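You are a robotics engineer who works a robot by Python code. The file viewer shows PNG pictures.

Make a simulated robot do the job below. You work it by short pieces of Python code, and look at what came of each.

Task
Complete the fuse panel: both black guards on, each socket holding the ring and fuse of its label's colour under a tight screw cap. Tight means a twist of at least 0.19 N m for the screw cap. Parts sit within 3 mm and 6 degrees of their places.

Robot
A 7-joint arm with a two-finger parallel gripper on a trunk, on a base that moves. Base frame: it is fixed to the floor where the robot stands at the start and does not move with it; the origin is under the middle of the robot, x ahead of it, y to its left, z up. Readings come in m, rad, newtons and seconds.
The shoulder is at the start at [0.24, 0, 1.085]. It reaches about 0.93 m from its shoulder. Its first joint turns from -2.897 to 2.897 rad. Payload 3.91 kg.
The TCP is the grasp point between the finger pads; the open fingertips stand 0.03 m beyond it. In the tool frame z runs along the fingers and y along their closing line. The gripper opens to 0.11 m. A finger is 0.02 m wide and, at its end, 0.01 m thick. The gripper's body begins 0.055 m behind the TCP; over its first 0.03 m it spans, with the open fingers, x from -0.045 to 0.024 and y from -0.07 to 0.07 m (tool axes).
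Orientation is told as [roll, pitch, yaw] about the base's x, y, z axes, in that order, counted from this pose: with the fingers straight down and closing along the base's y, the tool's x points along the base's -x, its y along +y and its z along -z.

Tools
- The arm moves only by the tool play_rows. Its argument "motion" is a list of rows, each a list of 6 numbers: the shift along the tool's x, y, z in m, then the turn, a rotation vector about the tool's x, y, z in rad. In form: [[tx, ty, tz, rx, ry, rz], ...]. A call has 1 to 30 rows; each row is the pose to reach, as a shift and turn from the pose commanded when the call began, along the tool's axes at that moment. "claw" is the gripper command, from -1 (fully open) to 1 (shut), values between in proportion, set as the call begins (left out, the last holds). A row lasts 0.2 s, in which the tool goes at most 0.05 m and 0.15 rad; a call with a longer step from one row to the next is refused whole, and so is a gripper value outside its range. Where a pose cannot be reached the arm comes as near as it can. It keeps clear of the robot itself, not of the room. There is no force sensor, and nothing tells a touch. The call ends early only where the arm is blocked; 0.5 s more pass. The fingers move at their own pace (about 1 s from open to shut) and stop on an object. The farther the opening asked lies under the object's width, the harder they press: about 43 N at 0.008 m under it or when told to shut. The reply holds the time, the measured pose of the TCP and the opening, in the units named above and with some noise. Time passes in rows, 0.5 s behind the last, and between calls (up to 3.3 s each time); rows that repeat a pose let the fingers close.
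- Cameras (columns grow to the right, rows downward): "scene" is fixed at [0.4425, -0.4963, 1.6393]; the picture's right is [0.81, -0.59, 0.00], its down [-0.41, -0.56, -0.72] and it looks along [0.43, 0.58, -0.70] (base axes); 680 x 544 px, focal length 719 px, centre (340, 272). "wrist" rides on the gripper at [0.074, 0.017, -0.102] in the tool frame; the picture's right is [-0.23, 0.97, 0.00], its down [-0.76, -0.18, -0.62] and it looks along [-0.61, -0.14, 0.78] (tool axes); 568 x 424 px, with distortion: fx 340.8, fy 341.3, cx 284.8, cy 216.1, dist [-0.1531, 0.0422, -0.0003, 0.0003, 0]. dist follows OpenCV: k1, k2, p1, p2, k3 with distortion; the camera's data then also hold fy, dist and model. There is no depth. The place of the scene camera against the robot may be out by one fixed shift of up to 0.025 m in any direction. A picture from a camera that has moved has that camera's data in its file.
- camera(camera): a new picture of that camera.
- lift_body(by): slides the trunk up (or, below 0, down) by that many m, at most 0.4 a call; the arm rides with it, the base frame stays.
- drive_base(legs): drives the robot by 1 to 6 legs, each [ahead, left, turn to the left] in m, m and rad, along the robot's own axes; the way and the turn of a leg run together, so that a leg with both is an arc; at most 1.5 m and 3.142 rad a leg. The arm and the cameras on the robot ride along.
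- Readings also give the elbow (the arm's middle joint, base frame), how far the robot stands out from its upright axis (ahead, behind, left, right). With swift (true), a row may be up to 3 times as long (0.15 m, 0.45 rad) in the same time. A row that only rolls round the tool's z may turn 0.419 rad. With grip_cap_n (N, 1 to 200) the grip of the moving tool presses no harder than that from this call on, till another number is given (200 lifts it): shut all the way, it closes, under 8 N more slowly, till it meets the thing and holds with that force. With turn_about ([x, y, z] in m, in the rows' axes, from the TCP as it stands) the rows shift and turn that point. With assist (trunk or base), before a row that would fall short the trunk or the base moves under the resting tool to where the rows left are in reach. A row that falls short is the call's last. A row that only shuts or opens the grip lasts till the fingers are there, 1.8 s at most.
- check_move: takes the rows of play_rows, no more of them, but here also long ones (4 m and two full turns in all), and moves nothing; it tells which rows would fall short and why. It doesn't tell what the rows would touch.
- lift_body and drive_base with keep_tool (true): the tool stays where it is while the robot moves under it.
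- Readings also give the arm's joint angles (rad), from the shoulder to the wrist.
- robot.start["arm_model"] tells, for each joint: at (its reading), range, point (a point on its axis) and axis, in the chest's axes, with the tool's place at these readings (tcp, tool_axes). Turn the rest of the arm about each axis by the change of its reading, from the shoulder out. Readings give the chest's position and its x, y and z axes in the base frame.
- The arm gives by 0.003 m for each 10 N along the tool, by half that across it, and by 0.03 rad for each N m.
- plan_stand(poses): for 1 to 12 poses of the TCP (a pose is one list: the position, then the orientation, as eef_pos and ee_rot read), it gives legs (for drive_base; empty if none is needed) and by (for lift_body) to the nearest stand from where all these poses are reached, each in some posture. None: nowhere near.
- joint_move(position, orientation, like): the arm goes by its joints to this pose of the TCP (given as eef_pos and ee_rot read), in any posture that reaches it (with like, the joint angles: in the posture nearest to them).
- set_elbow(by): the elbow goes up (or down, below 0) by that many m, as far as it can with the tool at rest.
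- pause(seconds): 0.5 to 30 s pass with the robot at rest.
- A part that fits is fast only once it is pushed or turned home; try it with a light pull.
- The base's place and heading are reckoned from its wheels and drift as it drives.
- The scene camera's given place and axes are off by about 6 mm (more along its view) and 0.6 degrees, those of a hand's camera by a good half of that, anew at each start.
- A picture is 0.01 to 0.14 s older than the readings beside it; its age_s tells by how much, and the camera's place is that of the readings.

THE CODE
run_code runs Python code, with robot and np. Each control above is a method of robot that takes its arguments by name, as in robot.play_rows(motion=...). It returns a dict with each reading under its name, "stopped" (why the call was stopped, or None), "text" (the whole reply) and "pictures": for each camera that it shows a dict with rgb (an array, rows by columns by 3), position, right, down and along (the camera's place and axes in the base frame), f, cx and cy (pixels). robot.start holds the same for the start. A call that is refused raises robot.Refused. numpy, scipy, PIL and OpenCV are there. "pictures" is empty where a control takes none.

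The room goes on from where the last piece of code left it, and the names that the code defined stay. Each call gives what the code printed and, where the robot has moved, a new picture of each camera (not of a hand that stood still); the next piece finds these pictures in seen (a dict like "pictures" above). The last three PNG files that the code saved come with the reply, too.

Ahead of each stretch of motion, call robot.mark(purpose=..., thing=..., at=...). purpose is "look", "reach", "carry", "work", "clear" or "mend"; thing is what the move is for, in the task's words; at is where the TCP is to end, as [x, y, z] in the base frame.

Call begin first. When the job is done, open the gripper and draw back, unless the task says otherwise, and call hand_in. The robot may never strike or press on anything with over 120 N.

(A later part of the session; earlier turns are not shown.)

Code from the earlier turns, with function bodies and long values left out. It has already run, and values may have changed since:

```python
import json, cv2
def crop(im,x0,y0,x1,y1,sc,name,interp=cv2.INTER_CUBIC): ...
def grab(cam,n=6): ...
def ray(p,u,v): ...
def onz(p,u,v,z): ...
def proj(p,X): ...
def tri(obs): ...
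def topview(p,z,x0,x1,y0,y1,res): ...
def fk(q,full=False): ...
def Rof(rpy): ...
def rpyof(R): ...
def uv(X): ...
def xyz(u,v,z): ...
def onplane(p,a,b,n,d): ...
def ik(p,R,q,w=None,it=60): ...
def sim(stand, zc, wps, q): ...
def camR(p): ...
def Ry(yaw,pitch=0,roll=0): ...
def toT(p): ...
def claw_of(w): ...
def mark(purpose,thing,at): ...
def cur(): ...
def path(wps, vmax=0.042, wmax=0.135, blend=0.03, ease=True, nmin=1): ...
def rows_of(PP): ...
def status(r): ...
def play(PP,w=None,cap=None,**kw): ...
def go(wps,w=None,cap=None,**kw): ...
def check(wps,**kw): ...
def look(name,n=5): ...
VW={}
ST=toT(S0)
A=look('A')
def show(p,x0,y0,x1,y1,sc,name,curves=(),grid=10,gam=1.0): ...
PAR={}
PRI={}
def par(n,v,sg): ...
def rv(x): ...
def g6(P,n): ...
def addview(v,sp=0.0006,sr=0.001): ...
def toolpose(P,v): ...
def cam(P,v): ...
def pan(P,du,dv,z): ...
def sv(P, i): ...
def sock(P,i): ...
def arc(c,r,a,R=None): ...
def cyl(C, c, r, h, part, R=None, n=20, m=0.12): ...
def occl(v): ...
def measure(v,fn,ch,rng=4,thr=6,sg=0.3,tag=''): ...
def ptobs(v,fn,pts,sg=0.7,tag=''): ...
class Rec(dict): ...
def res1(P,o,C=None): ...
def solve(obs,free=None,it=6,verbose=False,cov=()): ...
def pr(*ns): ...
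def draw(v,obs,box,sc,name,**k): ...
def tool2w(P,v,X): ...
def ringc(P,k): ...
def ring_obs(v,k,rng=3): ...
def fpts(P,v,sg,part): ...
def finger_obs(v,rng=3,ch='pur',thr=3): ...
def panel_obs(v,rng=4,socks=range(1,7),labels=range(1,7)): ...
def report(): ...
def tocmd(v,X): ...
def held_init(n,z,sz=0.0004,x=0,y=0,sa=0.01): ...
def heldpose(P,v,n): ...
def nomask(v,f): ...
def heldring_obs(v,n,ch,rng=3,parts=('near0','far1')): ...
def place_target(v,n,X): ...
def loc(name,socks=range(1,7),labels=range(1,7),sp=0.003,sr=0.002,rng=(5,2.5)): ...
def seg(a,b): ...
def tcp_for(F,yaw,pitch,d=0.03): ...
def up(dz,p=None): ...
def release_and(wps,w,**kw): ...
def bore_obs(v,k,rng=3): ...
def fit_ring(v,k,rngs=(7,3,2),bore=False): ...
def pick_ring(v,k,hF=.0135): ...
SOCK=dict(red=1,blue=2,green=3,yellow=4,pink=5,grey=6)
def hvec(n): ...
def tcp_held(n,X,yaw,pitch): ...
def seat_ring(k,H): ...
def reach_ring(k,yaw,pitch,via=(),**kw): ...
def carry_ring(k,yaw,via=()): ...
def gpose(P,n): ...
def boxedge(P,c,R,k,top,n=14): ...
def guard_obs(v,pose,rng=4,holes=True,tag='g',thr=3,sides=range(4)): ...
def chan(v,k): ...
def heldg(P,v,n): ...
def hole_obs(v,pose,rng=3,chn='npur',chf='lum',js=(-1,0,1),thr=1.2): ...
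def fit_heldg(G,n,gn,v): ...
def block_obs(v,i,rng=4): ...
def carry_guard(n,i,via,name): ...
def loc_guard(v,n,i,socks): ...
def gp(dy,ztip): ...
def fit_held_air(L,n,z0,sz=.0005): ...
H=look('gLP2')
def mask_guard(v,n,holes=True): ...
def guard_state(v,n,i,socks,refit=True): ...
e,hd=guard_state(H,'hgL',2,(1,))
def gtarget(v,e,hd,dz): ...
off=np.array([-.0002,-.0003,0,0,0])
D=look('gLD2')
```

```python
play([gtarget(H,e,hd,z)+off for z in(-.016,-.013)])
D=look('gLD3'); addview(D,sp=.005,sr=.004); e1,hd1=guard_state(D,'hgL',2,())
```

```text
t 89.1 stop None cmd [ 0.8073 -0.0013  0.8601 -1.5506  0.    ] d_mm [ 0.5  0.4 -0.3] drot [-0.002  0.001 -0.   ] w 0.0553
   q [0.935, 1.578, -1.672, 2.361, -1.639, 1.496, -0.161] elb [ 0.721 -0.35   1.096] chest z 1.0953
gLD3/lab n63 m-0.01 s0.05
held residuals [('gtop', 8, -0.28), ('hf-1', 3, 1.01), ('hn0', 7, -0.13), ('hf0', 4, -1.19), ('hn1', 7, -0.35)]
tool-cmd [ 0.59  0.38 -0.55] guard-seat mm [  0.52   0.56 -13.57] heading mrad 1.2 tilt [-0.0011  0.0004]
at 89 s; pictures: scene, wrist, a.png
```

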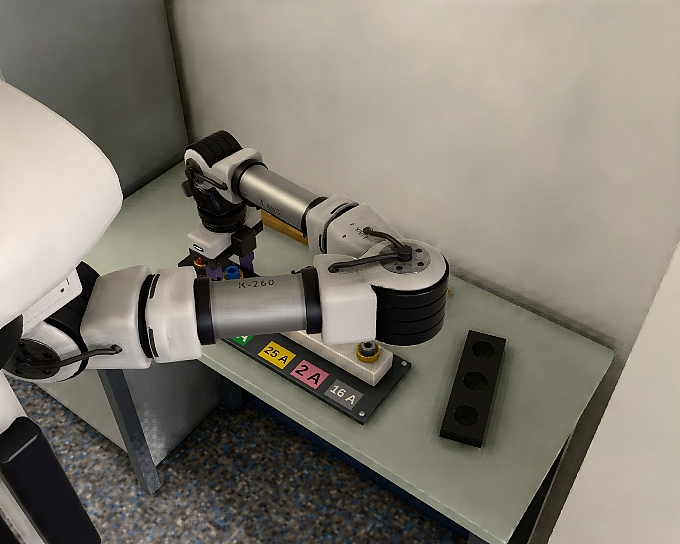

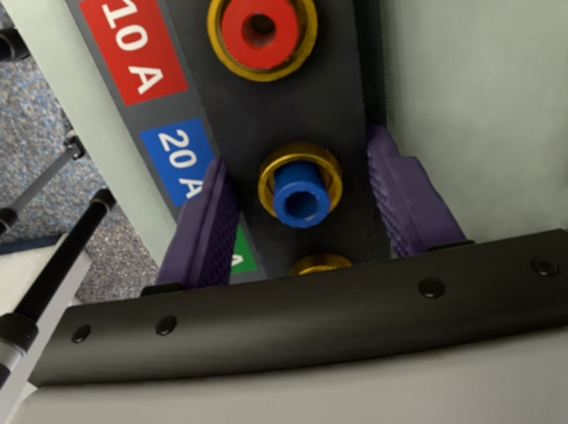

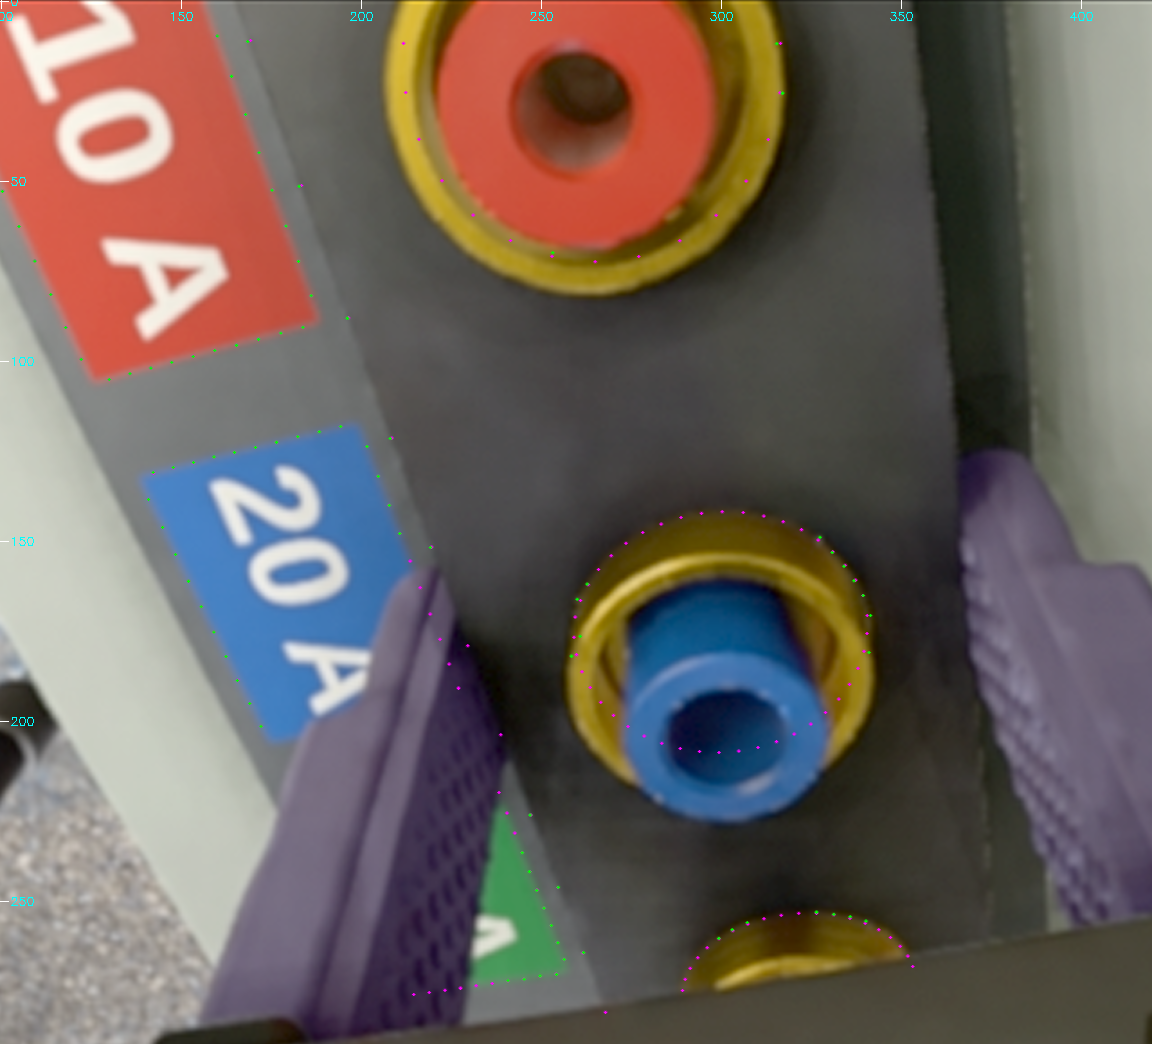

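```python
mark('carry','black guard',gtarget(H,e,hd,-.016))
play([gtarget(H,e,hd,-.0165)+off])
mark('clear','black guard',up(.05)); play([cur()],w=0.076)
PAR['gR.a']-=np.pi; PRI['gR.a']=(PAR['gR.a'],.05)
c,R=gpose(PAR,'gR'); hv=np.r_[c+[0,0,.068],PAR['gR.a'],0]
wp=[up(0.06),(0.85,-0.30,0.92,-2.55),up(0.03,hv),hv]; check(wp)
mark('reach','black guard',c+[0,0,.033]); go(wp)
v=look('gRH'); addview(v)
for rng in(4,2.5):
    o=guard_obs(v,lambda P:gpose(P,'gR'),rng,holes=False)+hole_obs(v,lambda P:gpose(P,'gR'),rng); op=panel_obs(v,rng)
    if op: solve(op,free=lambda n:n.startswith('gRH.'))
    solve(o,free=lambda n:n.startswith('gR.'),verbose=rng<3)
pr('gR.u','gR.v','gR.a'); print(g6(PAR,'gRH')*1e3)
draw(v,o+op,(0,0,568,300),2.5,'a.png',gam=.7,grid=50)
```

```text
t 89.6 stop None cmd [ 0.8073 -0.0013  0.8566 -1.5506  0.    ] d_mm [0.8 0.3 0.6] drot [-0.002  0.003 -0.   ] w 0.0553
   q [0.935, 1.576, -1.679, 2.36, -1.642, 1.492, -0.162] elb [ 0.722 -0.348  1.096] chest z 1.0955
t 90.3 stop None cmd [ 0.8073 -0.0013  0.8566 -1.5506  0.    ] d_mm [0.5 0.5 0.4] drot [-0.002  0.003 -0.   ] w 0.0763
   q [0.935, 1.574, -1.681, 2.36, -1.644, 1.492, -0.162] elb [ 0.722 -0.35   1.09 ] chest z 1.0954
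13 rows: every row is in reach
t 93.4 stop None cmd [ 0.8731 -0.3942  0.869  -2.8414  0.    ] d_mm [ 0.6  2.  -1.1] drot [ 0.002 -0.004  0.002] w 0.0763
   q [1.571, 1.546, -1.623, 1.799, -1.606, 1.524, -0.072] elb [ 0.516 -0.443  1.092] chest z 1.1003
gRH/gtop n19 m-0.04 s0.58; gRH/hn0 n17 m-0.34 s0.53; gRH/hn1 n19 m0.43 s0.69
gR.u=872.30±0.14, gR.v=-394.86±0.10, gR.a=-2840.47±2.03
[-0.02376 -0.16013 -0.02743 -0.11581  0.14186  0.22763]
at 93 s; pictures: scene, wrist, a.png
```

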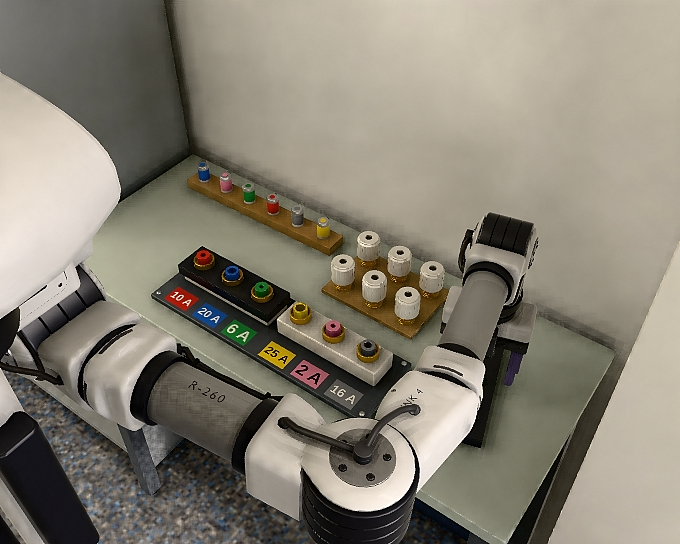

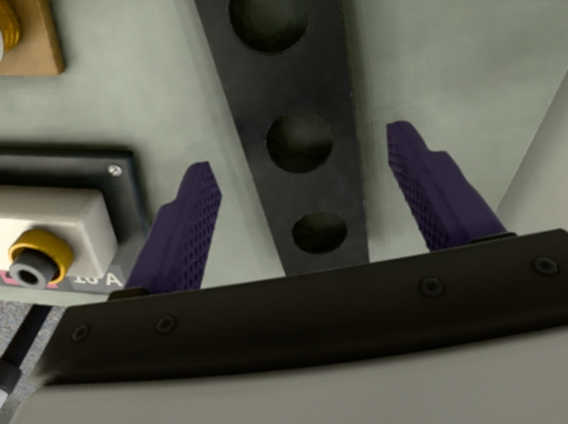

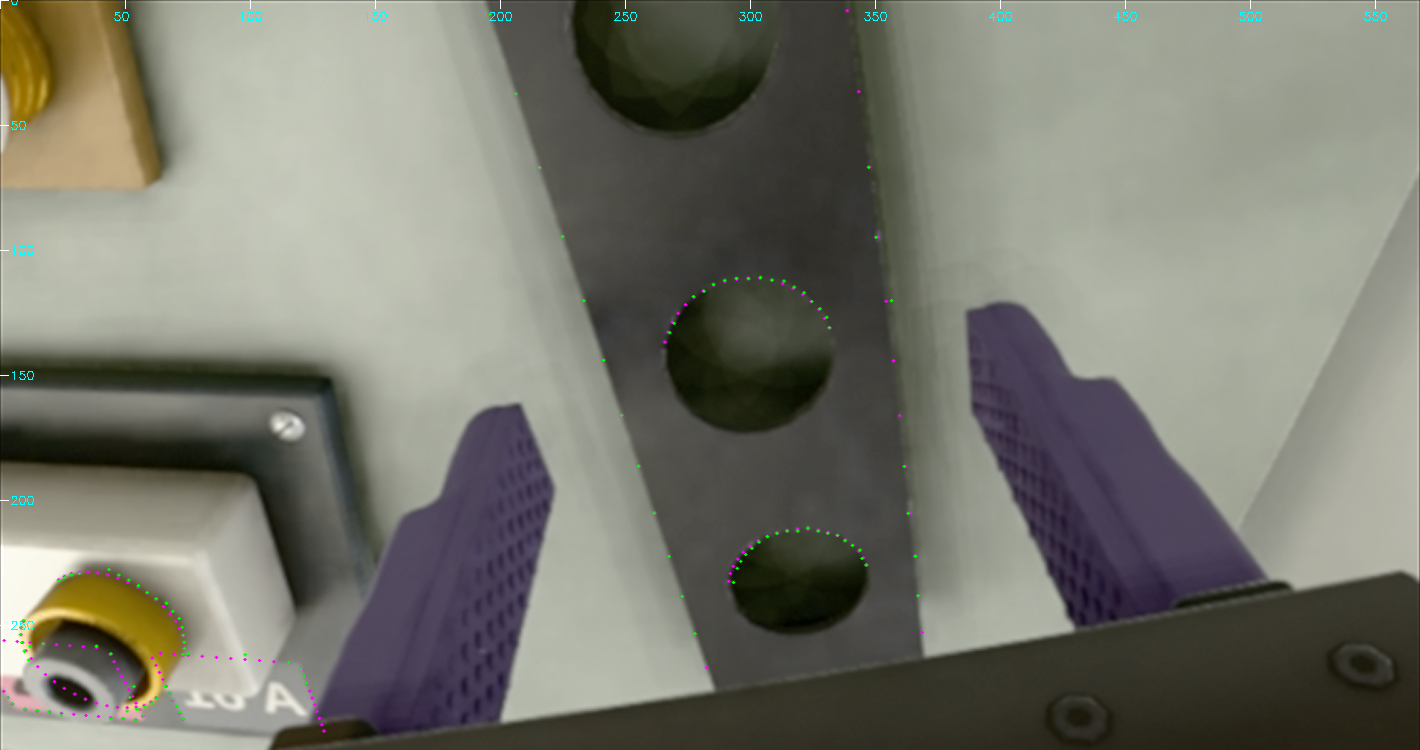

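```python
g=np.r_[tocmd(v,gpose(PAR,'gR')[0]+[0,0,.0326]),PAR['gR.a'],0]; print(g)
assert np.linalg.norm((g-cur())[:2])<.003
go([g]); r=play([cur()],w=0.0,cap=45)
mark('carry','black guard',sock(PAR,5)+[0,0,.017])
r=play([up(.01),up(.028),up(.035)]); assert r['grip_width']>.05
L=look('gRL'); addview(L)
PAR['hgR.x']=0
o=fit_held_air(L,'hgR',.0328)
draw(L,o,(150,0,450,290),3.5,'a.png',gam=.6,grid=50)
```

```text
[ 0.87181 -0.39534  0.8338  -2.84047  0.     ]
t 94.5 stop None cmd [ 0.8718 -0.3953  0.8338 -2.8405  0.    ] d_mm [ 0.7  0.8 -0.7] drot [ 0.003 -0.003  0.001] w 0.0763
   q [1.573, 1.506, -1.679, 1.785, -1.656, 1.477, -0.08] elb [ 0.515 -0.441  1.075] chest z 1.1003
t 95.8 stop None cmd [ 0.8718 -0.3953  0.8338 -2.8405  0.    ] d_mm [ 0.4  1.2 -0.5] drot [ 0.003 -0.005  0.001] w 0.0548
   q [1.573, 1.506, -1.679, 1.789, -1.656, 1.477, -0.08] elb [ 0.513 -0.438  1.074] chest z 1.1003
t 96.8 stop None cmd [ 0.8718 -0.3953  0.8688 -2.8405  0.    ] d_mm [-0.   0.3 -0.7] drot [ 0.002 -0.004  0.001] w 0.0548
   q [1.578, 1.552, -1.627, 1.801, -1.6, 1.518, -0.077] elb [ 0.515 -0.445  1.092] chest z 1.1002
gRL/gtop n14 m0.08 s0.08; gRL/hf-1 n15 m-0.35 s0.18; gRL/hn0 n20 m-0.59 s0.17; gRL/hf0 n24 m-0.56 s0.21; gRL/hn1 n11 m-0.24 s0.10
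hgR.x=0.63±0.13, hgR.y=0.07±0.07, hgR.z=32.69±0.18, hgR.a=0.09±1.97, hgR.b=1.48±2.22, hgR.c=0.60±1.43
at 97 s; pictures: scene, wrist, a.png
```

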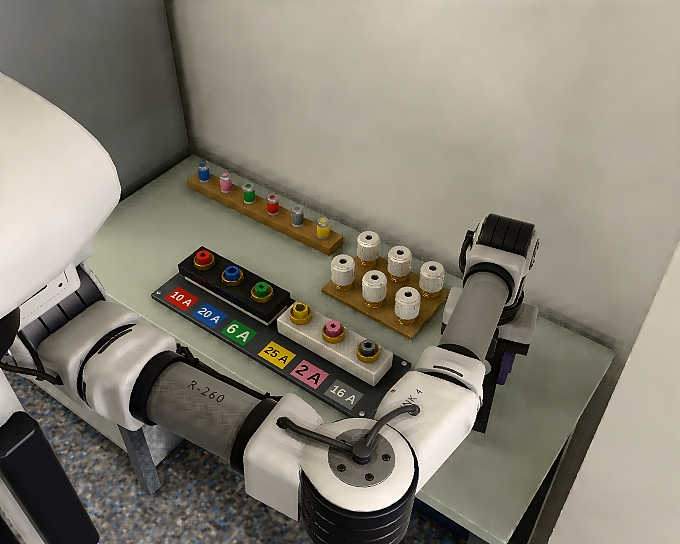

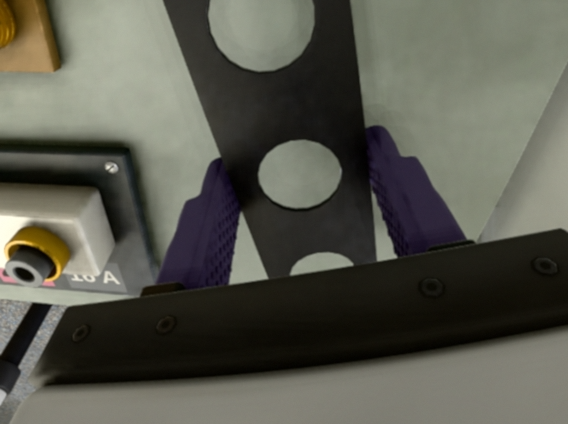

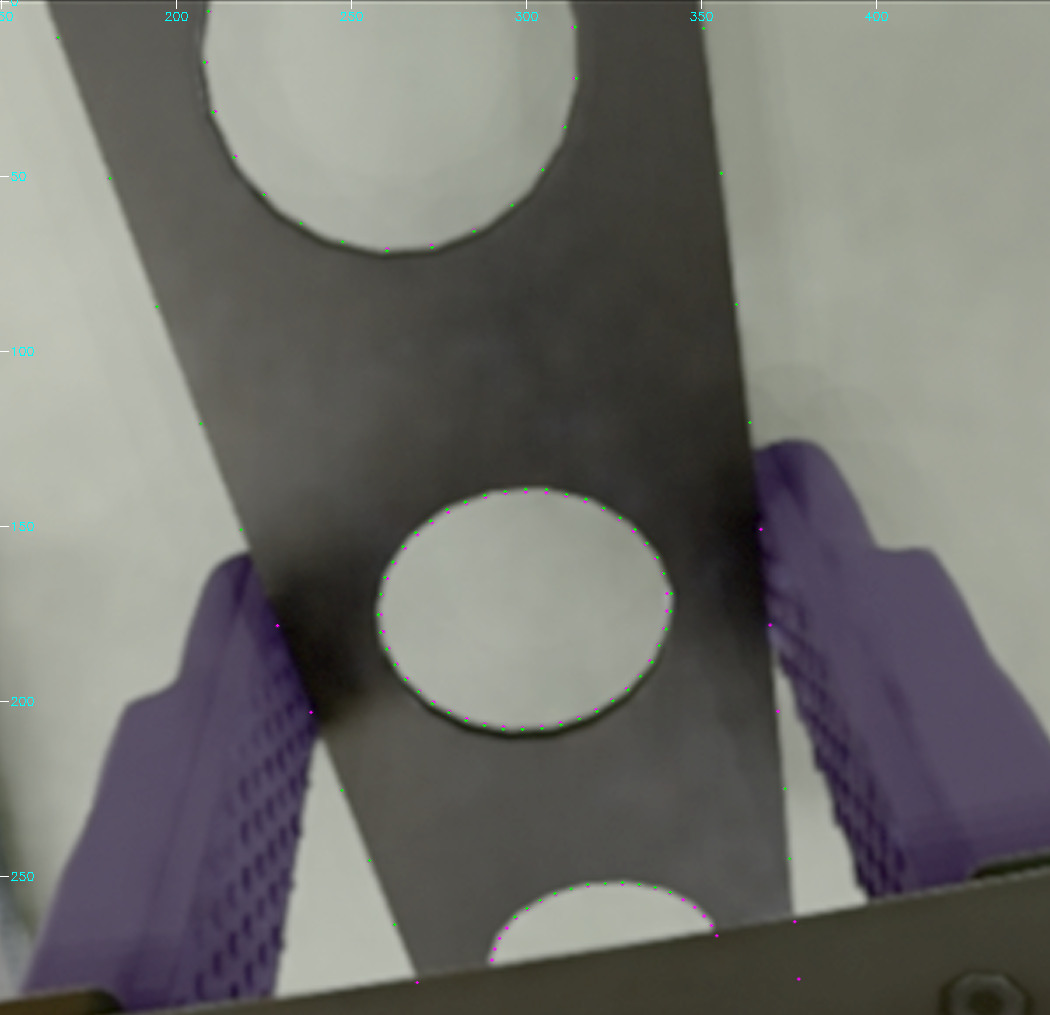

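```python
yaw=PAR['pa']-np.pi/2+PAR['hgR.c']
hv=tcp_held('hgR',sock(PAR,5)+[0,0,.029],yaw,0.)
wp=[up(.042),(0.835,-0.30,0.914,-2.1),up(.01,hv),hv]
r=go(wp,blend=.02,vmax=.027,wmax=.11)
assert r['grip_width']>.05
H=look('gRP'); addview(H,sp=.001,sr=.0015)
e,hd=guard_state(H,'hgR',5,(4,))
```

```text
t 100.2 stop None cmd [ 0.8086 -0.196   0.9021 -1.5641  0.    ] d_mm [0.6 0.9 0.3] drot [ 0.001  0.006 -0.003] w 0.0548
   q [1.501, 1.607, -1.55, 2.33, -1.525, 1.562, -0.744] elb [ 0.541 -0.437  1.106] chest z 1.0958
gRP/lab n33 m-0.00 s0.06; gRP/far1 n13 m-0.64 s0.34
held residuals [('gtop', 8, 0.22), ('gtop', 2, 0.12), ('hf-1', 12, -0.64), ('hn0', 13, -0.52), ('hf0', 23, -0.43), ('hn1', 11, -0.29)]
tool-cmd [0.08 0.54 0.17] guard-seat mm [-0.1   0.56 29.17] heading mrad -2.2 tilt [ 0.0057 -0.0018]
at 100 s; pictures: scene, wrist, a.png
```

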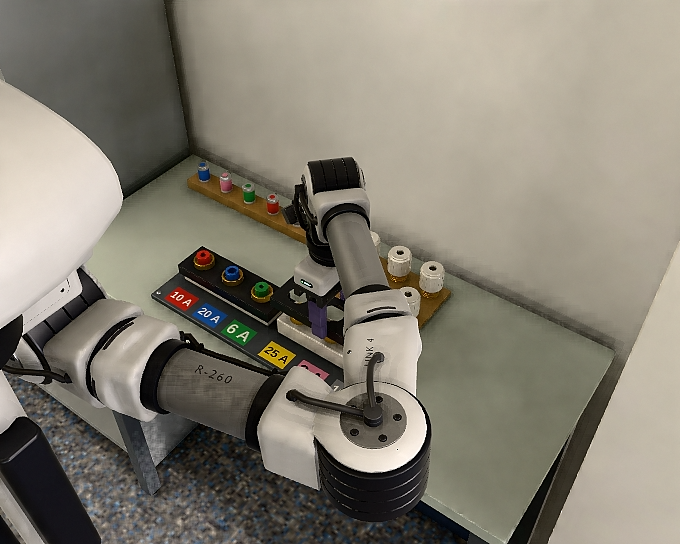

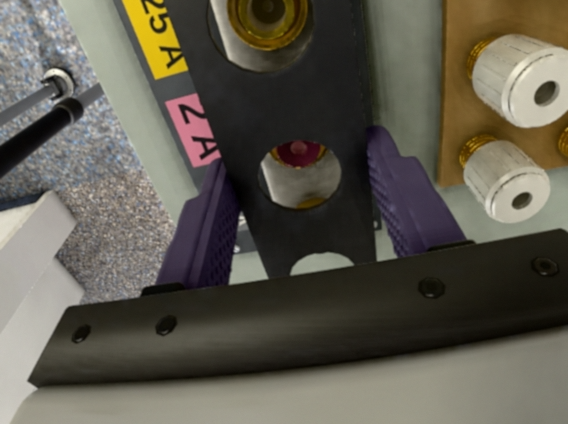

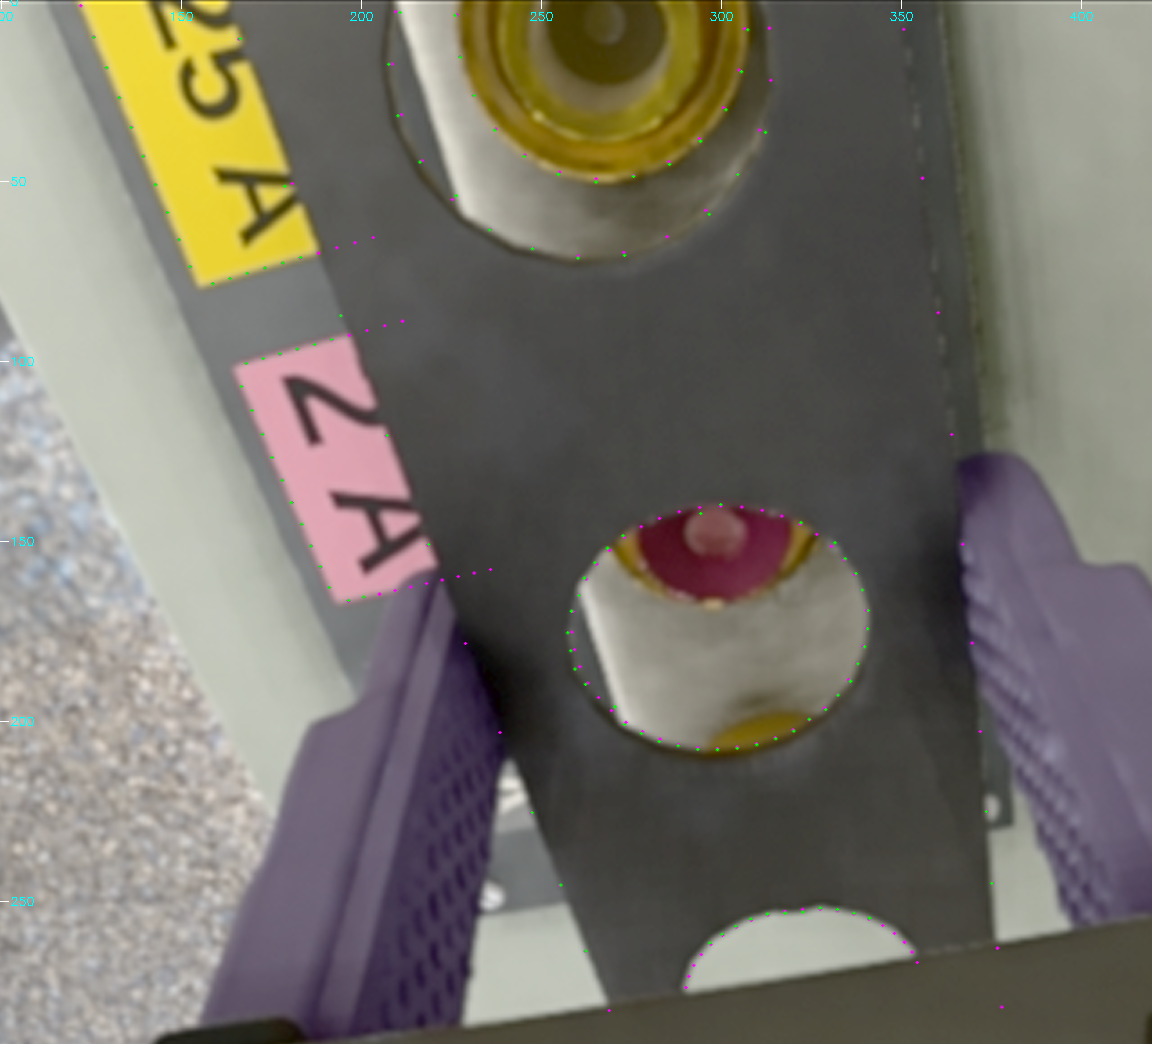

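```python
e[1]*=0.6
r=play([gtarget(H,e,hd,z) for z in(.018,.008,.001,-.004,-.009)])
D=look('gRD1'); addview(D,sp=.003,sr=.003); e1,hd1=guard_state(D,'hgR',5,())
assert e1[2]<-.008
mark('work','black guard',gtarget(H,e,hd,-.015))
play([gtarget(H,e,hd,z) for z in(-.014,-.018)])
D=look('gRD2'); addview(D,sp=.004,sr=.004); e1,hd1=guard_state(D,'hgR',5,())
```

```text
t 101.7 stop None cmd [ 0.8087 -0.1963  0.8639 -1.5619  0.    ] d_mm [ 0.2 -0.1 -1.4] drot [-0.002 -0.     0.002] w 0.0548
   q [1.499, 1.529, -1.669, 2.328, -1.67, 1.531, -0.749] elb [ 0.541 -0.436  1.088] chest z 1.1053
gRD1/lab n44 m0.07 s0.07
held residuals [('gtop', 3, 0.13), ('hf-1', 8, -1.03), ('hn0', 11, 0.03), ('hf0', 6, -0.71), ('hn1', 6, -0.04)]
tool-cmd [ 0.25  0.34 -0.36] guard-seat mm [ 0.35 -0.09 -9.53] heading mrad 4.6 tilt [-0.      0.0013]
t 102.3 stop None cmd [ 0.8087 -0.1963  0.8549 -1.5619  0.    ] d_mm [0.9 1.1 2.4] drot [0.002 0.    0.003] w 0.0548
   q [1.501, 1.52, -1.684, 2.323, -1.682, 1.522, -0.752] elb [ 0.54  -0.437  1.086] chest z 1.1056
gRD2/lab n59 m0.04 s0.06
held residuals [('gtop', 8, 0.23), ('hf-1', 3, 0.7), ('hn0', 19, -0.25), ('hf0', 5, -0.87), ('hn1', 7, -0.05)]
tool-cmd [0.23 0.42 2.91] guard-seat mm [  0.3    0.14 -15.25] heading mrad 5.0 tilt [ 0.001  -0.0033]
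at 102 s; pictures: scene, wrist, a.png
```

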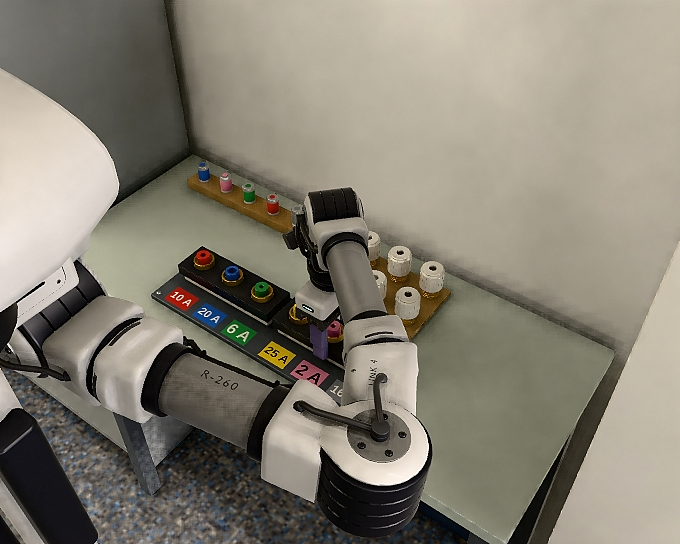

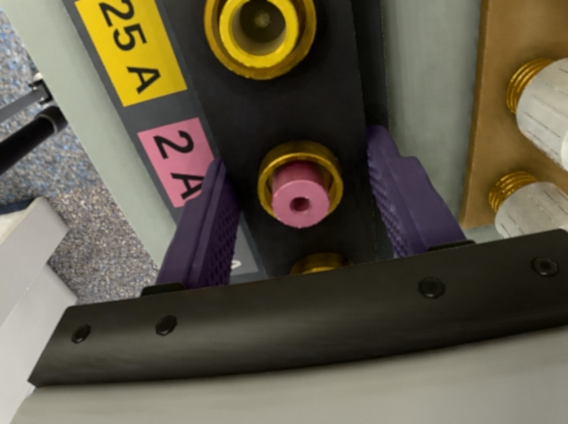

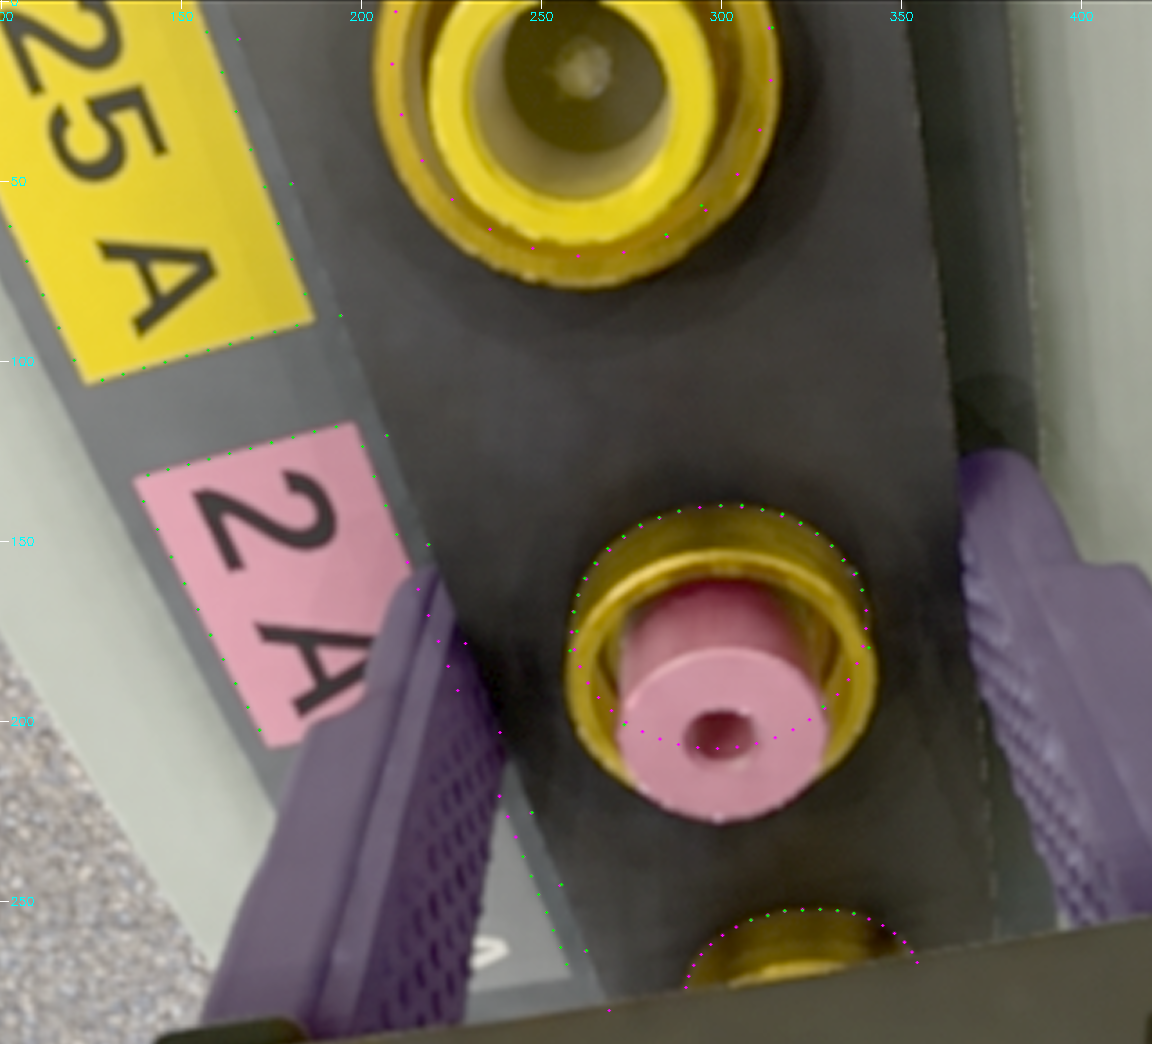

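```python
for k,i in SOCK.items(): par('sr_'+k+'.u',0,.001);par('sr_'+k+'.v',0,.001);par('sr_'+k+'.z',.0008,.002)
def srtop(P,k): return sock(P,SOCK[k])+np.array([P['sr_'+k+'.u'],P['sr_'+k+'.v'],P['sr_'+k+'.z']])
RCH=dict(red='red',pink='red',blue='blu',green='grn',yellow='lum',grey='lum')
def sring_obs(v,k,rng=3):
    o=[measure(v,lambda P,C:cyl(C,srtop(P,k),P['ri_'+k],P['rh'],'all1',n=24),'dark',rng,3,sg=.5,tag='b'+k)]
    return [x for x in o if x]
m1=VW['m1']
for rng in(4,2.5):
    op=panel_obs(m1,rng); solve(op,free=lambda n:n.startswith('m1.'))
SV={'red':['blueP','blueD','greenP','gLH','gLH2','gLL2','gLD1','gLD2'],'blue':['greenP','greenD','m1','gLH2','gLD1','gLD2'],'green':['m1','gLH2'],'yellow':['blueP','greenP','greenD','gRD1','gRD2'],'pink':['greyP','greyD','yellowP','greenP','gRD1','gRD2'],'grey':['yellowP','yellowD','gRH']}
for k in SV:
    for n in SV[k]: VW[n].pop('_m',None)
    for rng in(3,2):
        o=sum([sring_obs(VW[n],k,rng) for n in SV[k]],[]); solve(o,free=lambda n:n.startswith(('sr_'+k,'ri_'+k)))
    pr('sr_'+k+'.u','sr_'+k+'.v','sr_'+k+'.z','ri_'+k)
Y=VW['yellowH']
show(Y,0,80,210,250,6.5,'a.png'); show(A,200,180,480,290,5,'b.png')
CY=cam(PAR,Y);CA=cam(PAR,A);CS=cam(PAR,ST)
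print('blue top',tri([(CY,119.5,222),(CS,202.8,164.6)]))
print('pink top',tri([(CY,6,163),(CS,225,175),(CA,454.5,225.5)]))
FU={}
for k,a,b in(('green',(248,185.6),(398.3,236.6)),('red',(272,196.6),(342,247)),('grey',(297.5,208.5),(287.3,256.3)),('yellow',(323,220.4),(235,265.5))):
    print(k,tri([(CS,*a),(CA,*b)]))
print('rack corner top',tri([(CS,329.5,248.5),(CA,211,233.5)]),'bottom',onz(CS,329.5,255.3,PAR['zt']))
```

```text
sr_red.u=-0.04±0.06, sr_red.v=0.46±0.06, sr_red.z=-0.03±0.09, ri_red=4.26±0.04
sr_blue.u=0.07±0.08, sr_blue.v=-0.33±0.08, sr_blue.z=-0.00±0.11, ri_blue=6.25±0.05
sr_green.u=-0.31±0.20, sr_green.v=-0.04±0.42, sr_green.z=-0.05±0.33, ri_green=3.07±0.15
sr_yellow.u=0.41±0.07, sr_yellow.v=-0.09±0.08, sr_yellow.z=-0.27±0.16, ri_yellow=7.27±0.05
sr_pink.u=-0.18±0.09, sr_pink.v=0.19±0.08, sr_pink.z=-0.02±0.12, ri_pink=3.26±0.05
sr_grey.u=-0.71±0.15, sr_grey.v=0.25±0.16, sr_grey.z=0.30±0.13, ri_grey=5.18±0.10
blue top (array([0.99332, 0.2403 , 0.84866]), [np.float64(0.000511219338046852), np.float64(0.0005112193380470074)])
pink top (array([0.99263, 0.18438, 0.85029]), [np.float64(0.0009006901759836535), np.float64(0.0008965627021558087), np.float64(0.0004908409613944958)])
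green (array([0.99326, 0.12938, 0.85012]), [np.float64(0.0004813087390406961), np.float64(0.0004813087390407215)])
red (array([0.99334, 0.0739 , 0.85099]), [np.float64(0.0004153493929784299), np.float64(0.0004153493929784129)])
grey (array([0.99508, 0.01868, 0.84959]), [np.float64(0.0003095908617769134), np.float64(0.00030959086177694554)])
yellow (array([ 0.9948 , -0.03634,  0.85072]), [np.float64(0.0004871374779448861), np.float64(0.0004871374779449529)])
rack corner top (array([ 0.97743, -0.06246,  0.81382]), [np.float64(0.0004111187559745224), np.float64(0.00041111875597442816)]) bottom [ 0.97446 -0.06426  0.80098]
at 102 s; pictures: a.png, b.png
```

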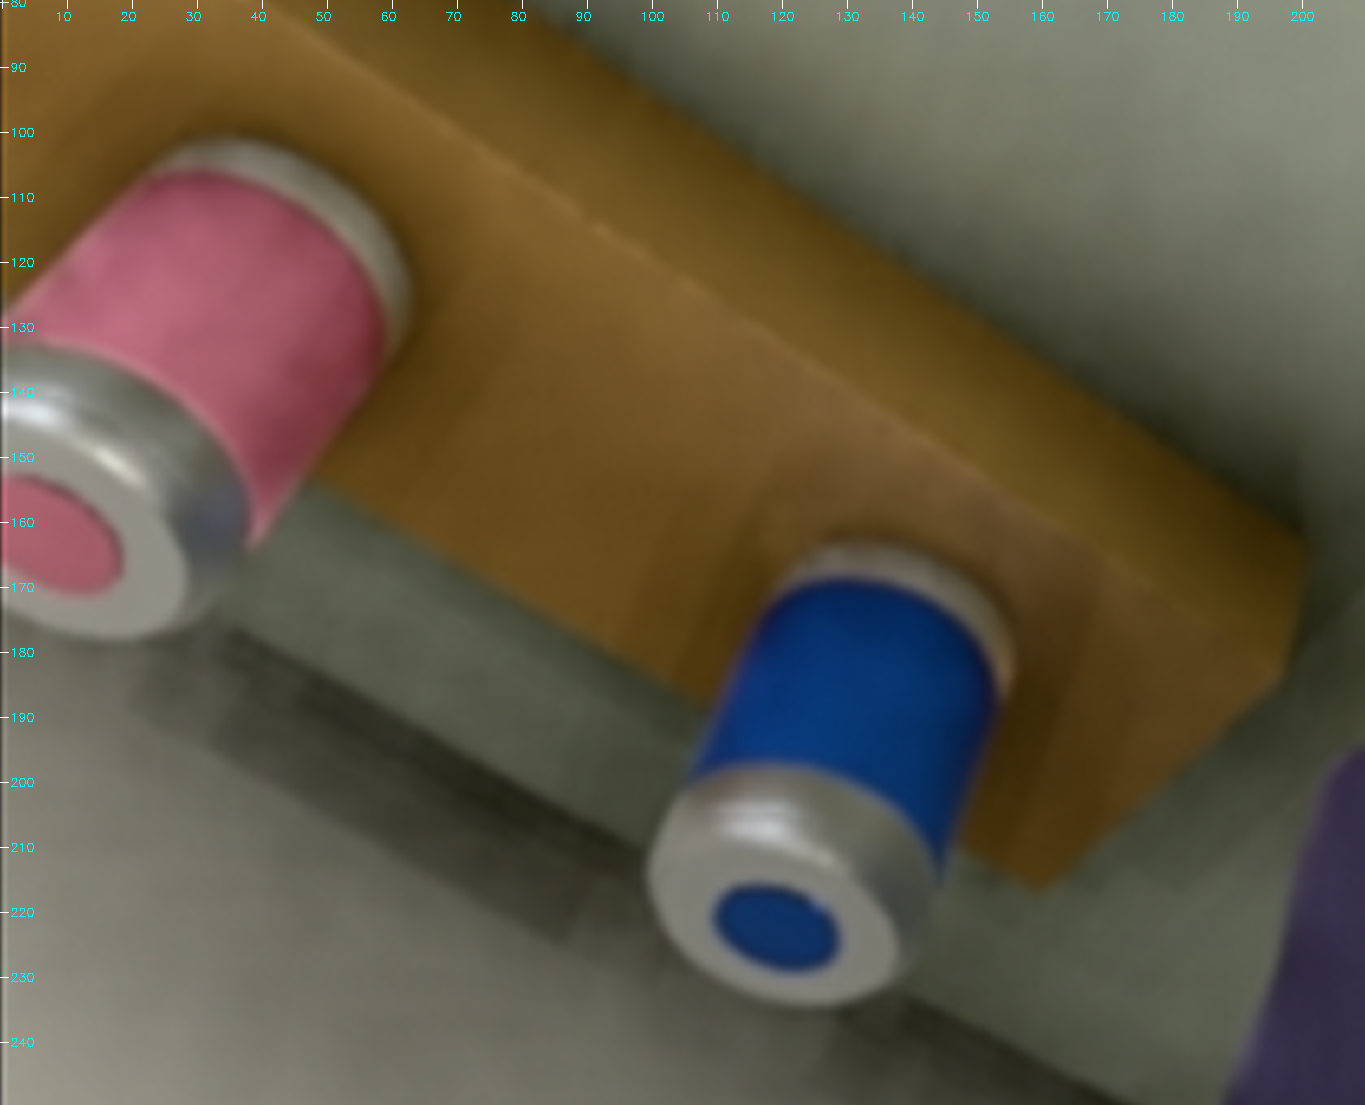

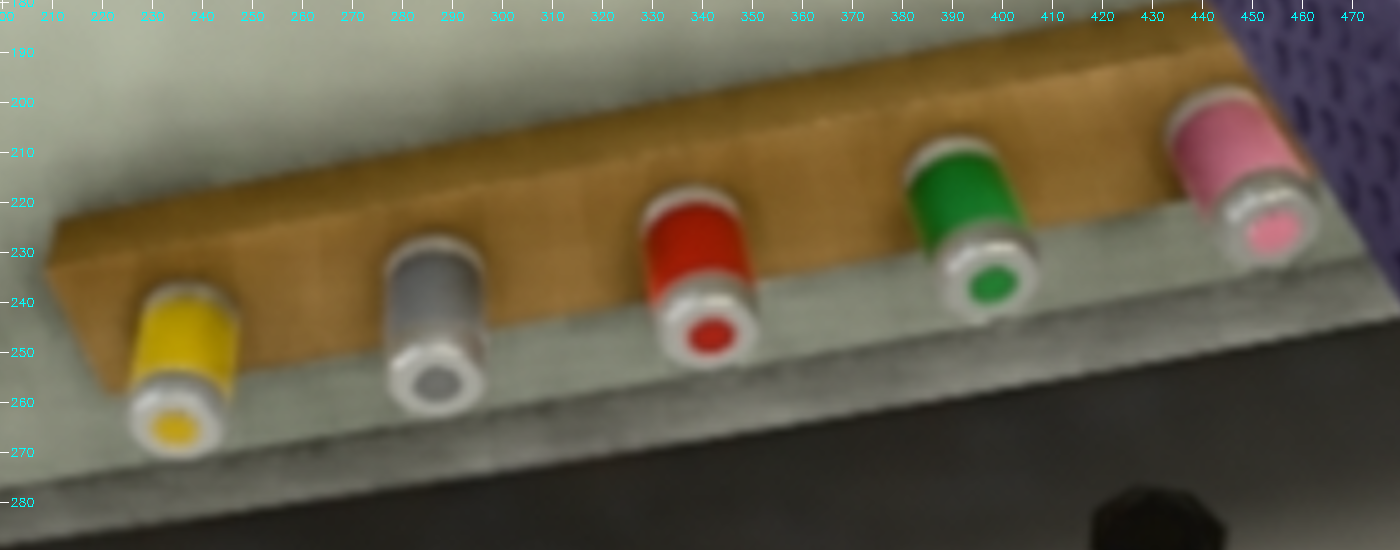

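```python
FP=dict(blue=(.9928,.2398),pink=(.9929,.1844),green=(.9934,.1293),red=(.9938,.0740),grey=(.9944,.0187),yellow=(.9948,-.0363))
for k,(a,b) in FP.items(): par('f_'+k+'.u',a,.003);par('f_'+k+'.v',b,.003)
par('fz',.8003,.002)   # tip end in the rack
par('fr',.0106,.001);par('fL',.050,.001);par('f0',.016,.003);par('f1',.020,.003);par('f2',.041,.003);par('fi',.0046,.001)
FCH=dict(red='red',pink='red',blue='blu',green='grn',yellow='yel',grey='dark')
def fpose(P,k): return np.array([P['f_'+k+'.u'],P['f_'+k+'.v'],P['fz']]),np.eye(3)
mark('clear','black guard',up(.05)); play([cur()],w=0.072)
play([up(.022),up(.05)]) if False else None
hv=np.r_[FP['yellow'][0],FP['yellow'][1],.897,0.,0.]
wp=[up(0.06),(0.90,-0.11,0.925,-0.7),up(0.022,hv)+[-.02,0,0,-.1,0],hv]; check(wp)
PP=path(wp); mark('reach','yellow fuse',up(-.04,hv))
play(PP[:3]); play(PP[3:],w=0.038)
v=look('fyH'); addview(v)
show(v,200,60,400,240,6,'a.png')
```

```text
t 103.2 stop None cmd [ 0.8087 -0.1963  0.8549 -1.5619  0.    ] d_mm [-0.6  0.6 -0.6] drot [0.002 0.001 0.003] w 0.0722
   q [1.501, 1.518, -1.691, 2.323, -1.689, 1.518, -0.752] elb [ 0.541 -0.435  1.084] chest z 1.1052
14 rows: every row is in reach
t 104.2 stop None cmd [ 0.8313 -0.175   0.9174 -1.3492  0.    ] d_mm [1.  0.3 0.3] drot [ 0.001 -0.002  0.003] w 0.0722
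   q [1.405, 1.599, -1.531, 2.283, -1.524, 1.581, -0.915] elb [ 0.576 -0.431  1.116] chest z 1.1053
t 107.0 stop None cmd [ 0.9948 -0.0363  0.897   0.      0.    ] d_mm [-0.   1.3  0.8] drot [ 0.     0.003 -0.001] w 0.038
   q [0.782, 1.58, -1.571, 1.742, -1.56, 1.573, -2.183] elb [ 0.762 -0.309  1.104] chest z 1.0986
at 107 s; pictures: scene, wrist, a.png
```

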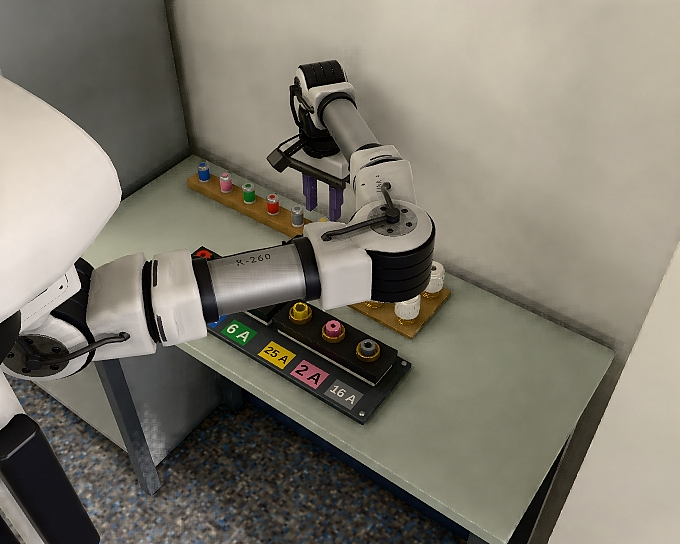

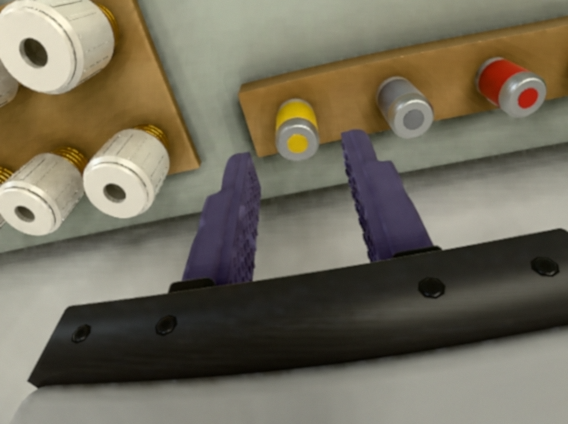

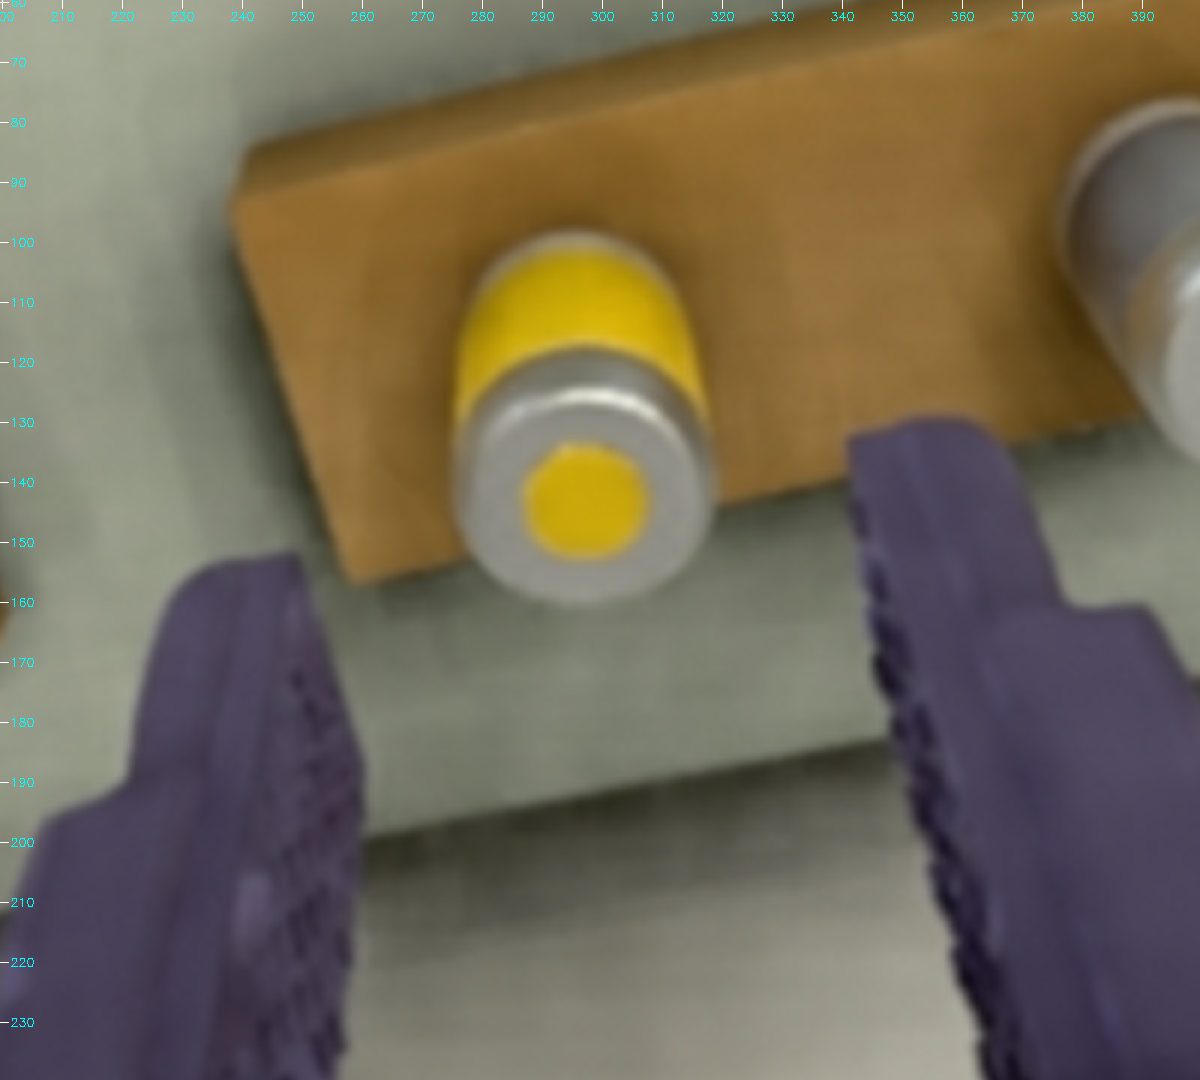

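```python
_chan3=chan
def chan(v,k):
    if k[0]=='-': return -_chan3(v,k[1:])
    return _chan3(v,k)
def fuse_obs(v,k,pose,rng=3,parts=('dot','b1','b2','sides'),thr=3):
    ch=FCH[k]; o=[]
    def cy(P,C,r,z0,z1,part,**kw):
        c,R=pose(P); return cyl(C,c+R[:,2]*z0,r,z1-z0,part,R,**kw)
    if 'dot' in parts: o.append(measure(v,lambda P,C:cy(P,C,P['fi'],0,P['fL'],'all1'),ch,rng,thr,sg=.3,tag='dot'))
    if 'b1' in parts: o.append(measure(v,lambda P,C:cy(P,C,P['fr'],P['f1'],P['f2'],'near0',m=.5),ch if k!='yellow' else 'yel',rng,thr,sg=.4,tag='b1'))
    if 'b2' in parts: o.append(measure(v,lambda P,C:cy(P,C,P['fr'],P['f1'],P['f2'],'near1',m=.4),'-'+ch,rng,thr,sg=.4,tag='b2'))
    if 'sides' in parts:
        for s_ in('sa','sb'): o.append(measure(v,lambda P,C,s_=s_:cy(P,C,P['fr'],P['f1'],P['f2'],s_),ch,rng,thr,sg=.4,tag='side'))
    if 'b0' in parts: o.append(measure(v,lambda P,C:cy(P,C,P['fr0'],P['f0'],P['f1'],'near0',m=.4),'B',rng,thr,sg=.4,tag='b0'))
    return [x for x in o if x]
par('fr0',.0103,.001)
FV={'yellow':['S','A','fyH'],'red':['S','A','fyH'],'green':['S','A'],'pink':['S','A','yellowH','yellowG'],'blue':['S','yellowH','yellowG']}
for rng in(4,2.5,2):
    of=sum([fuse_obs(VW[n],k,lambda P,k=k:fpose(P,k),rng,('dot','b1','b2','sides')+(('b0',) if n!='S' and k!='blue' else ())) for k in FV for n in FV[k]],[])
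    solve(of,free=lambda n:n.startswith(('f_','fyH.','yellowH.','yellowG.')) or n in('fz','fr','f0','f1','f2','fi'),verbose=rng==2)
pr('fz','fL','fr','f0','f1','f2','fi'); [pr('f_'+k+'.u','f_'+k+'.v') for k in FV]; print(g6(PAR,'fyH')*1e3)
draw(v,of,(260,40,560,180),4.7,'a.png',grid=20);draw(Y,of,(0,80,210,250),6,'b.png')
```

```text
S/dot n100 m0.06 s0.25; S/b1 n100 m-0.01 s0.20; S/b2 n99 m-0.07 s0.31; S/side n56 m-0.01 s0.31; A/dot n80 m0.31 s0.27; A/b1 n75 m0.48 s0.21; A/b2 n75 m0.12 s0.38; A/side n40 m-0.09 s0.51; A/b0 n75 m-0.19 s0.16; fyH/dot n40 m-0.17 s0.16; fyH/b1 n40 m0.27 s0.25; fyH/b2 n40 m-0.03 s0.31; fyH/side n19 m-0.07 s0.65; fyH/b0 n40 m-0.25 s0.53; yellowH/dot n33 m-0.02 s0.33; yellowH/b1 n40 m0.03 s0.32; yellowH/b2 n38 m0.06 s0.28; yellowH/side n22 m-0.07 s0.36; yellowH/b0 n20 m0.02 s0.11; yellowG/b1 n35 m-0.18 s0.34; yellowG/b2 n24 m-0.27 s0.29; yellowG/side n18 m0.12 s0.41; yellowG/b0 n17 m0.17 s0.35; yellowG/dot n20 m0.14 s0.18
fz=802.24±0.15, fL=50.00±0.00, fr=10.39±0.03, f0=16.47±0.13, f1=21.44±0.10, f2=42.95±0.08, fi=4.66±0.04
f_yellow.u=993.76±0.17, f_yellow.v=-36.16±0.11
f_red.u=992.49±0.17, f_red.v=73.73±0.11
f_green.u=991.70±0.20, f_green.v=128.88±0.13
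f_pink.u=991.05±0.18, f_pink.v=183.92±0.14
f_blue.u=990.35±0.20, f_blue.v=238.71±0.20
[ 0.21408 -0.25177 -0.22506 -0.28111 -0.10571  0.0488 ]
at 107 s; pictures: a.png, b.png
```

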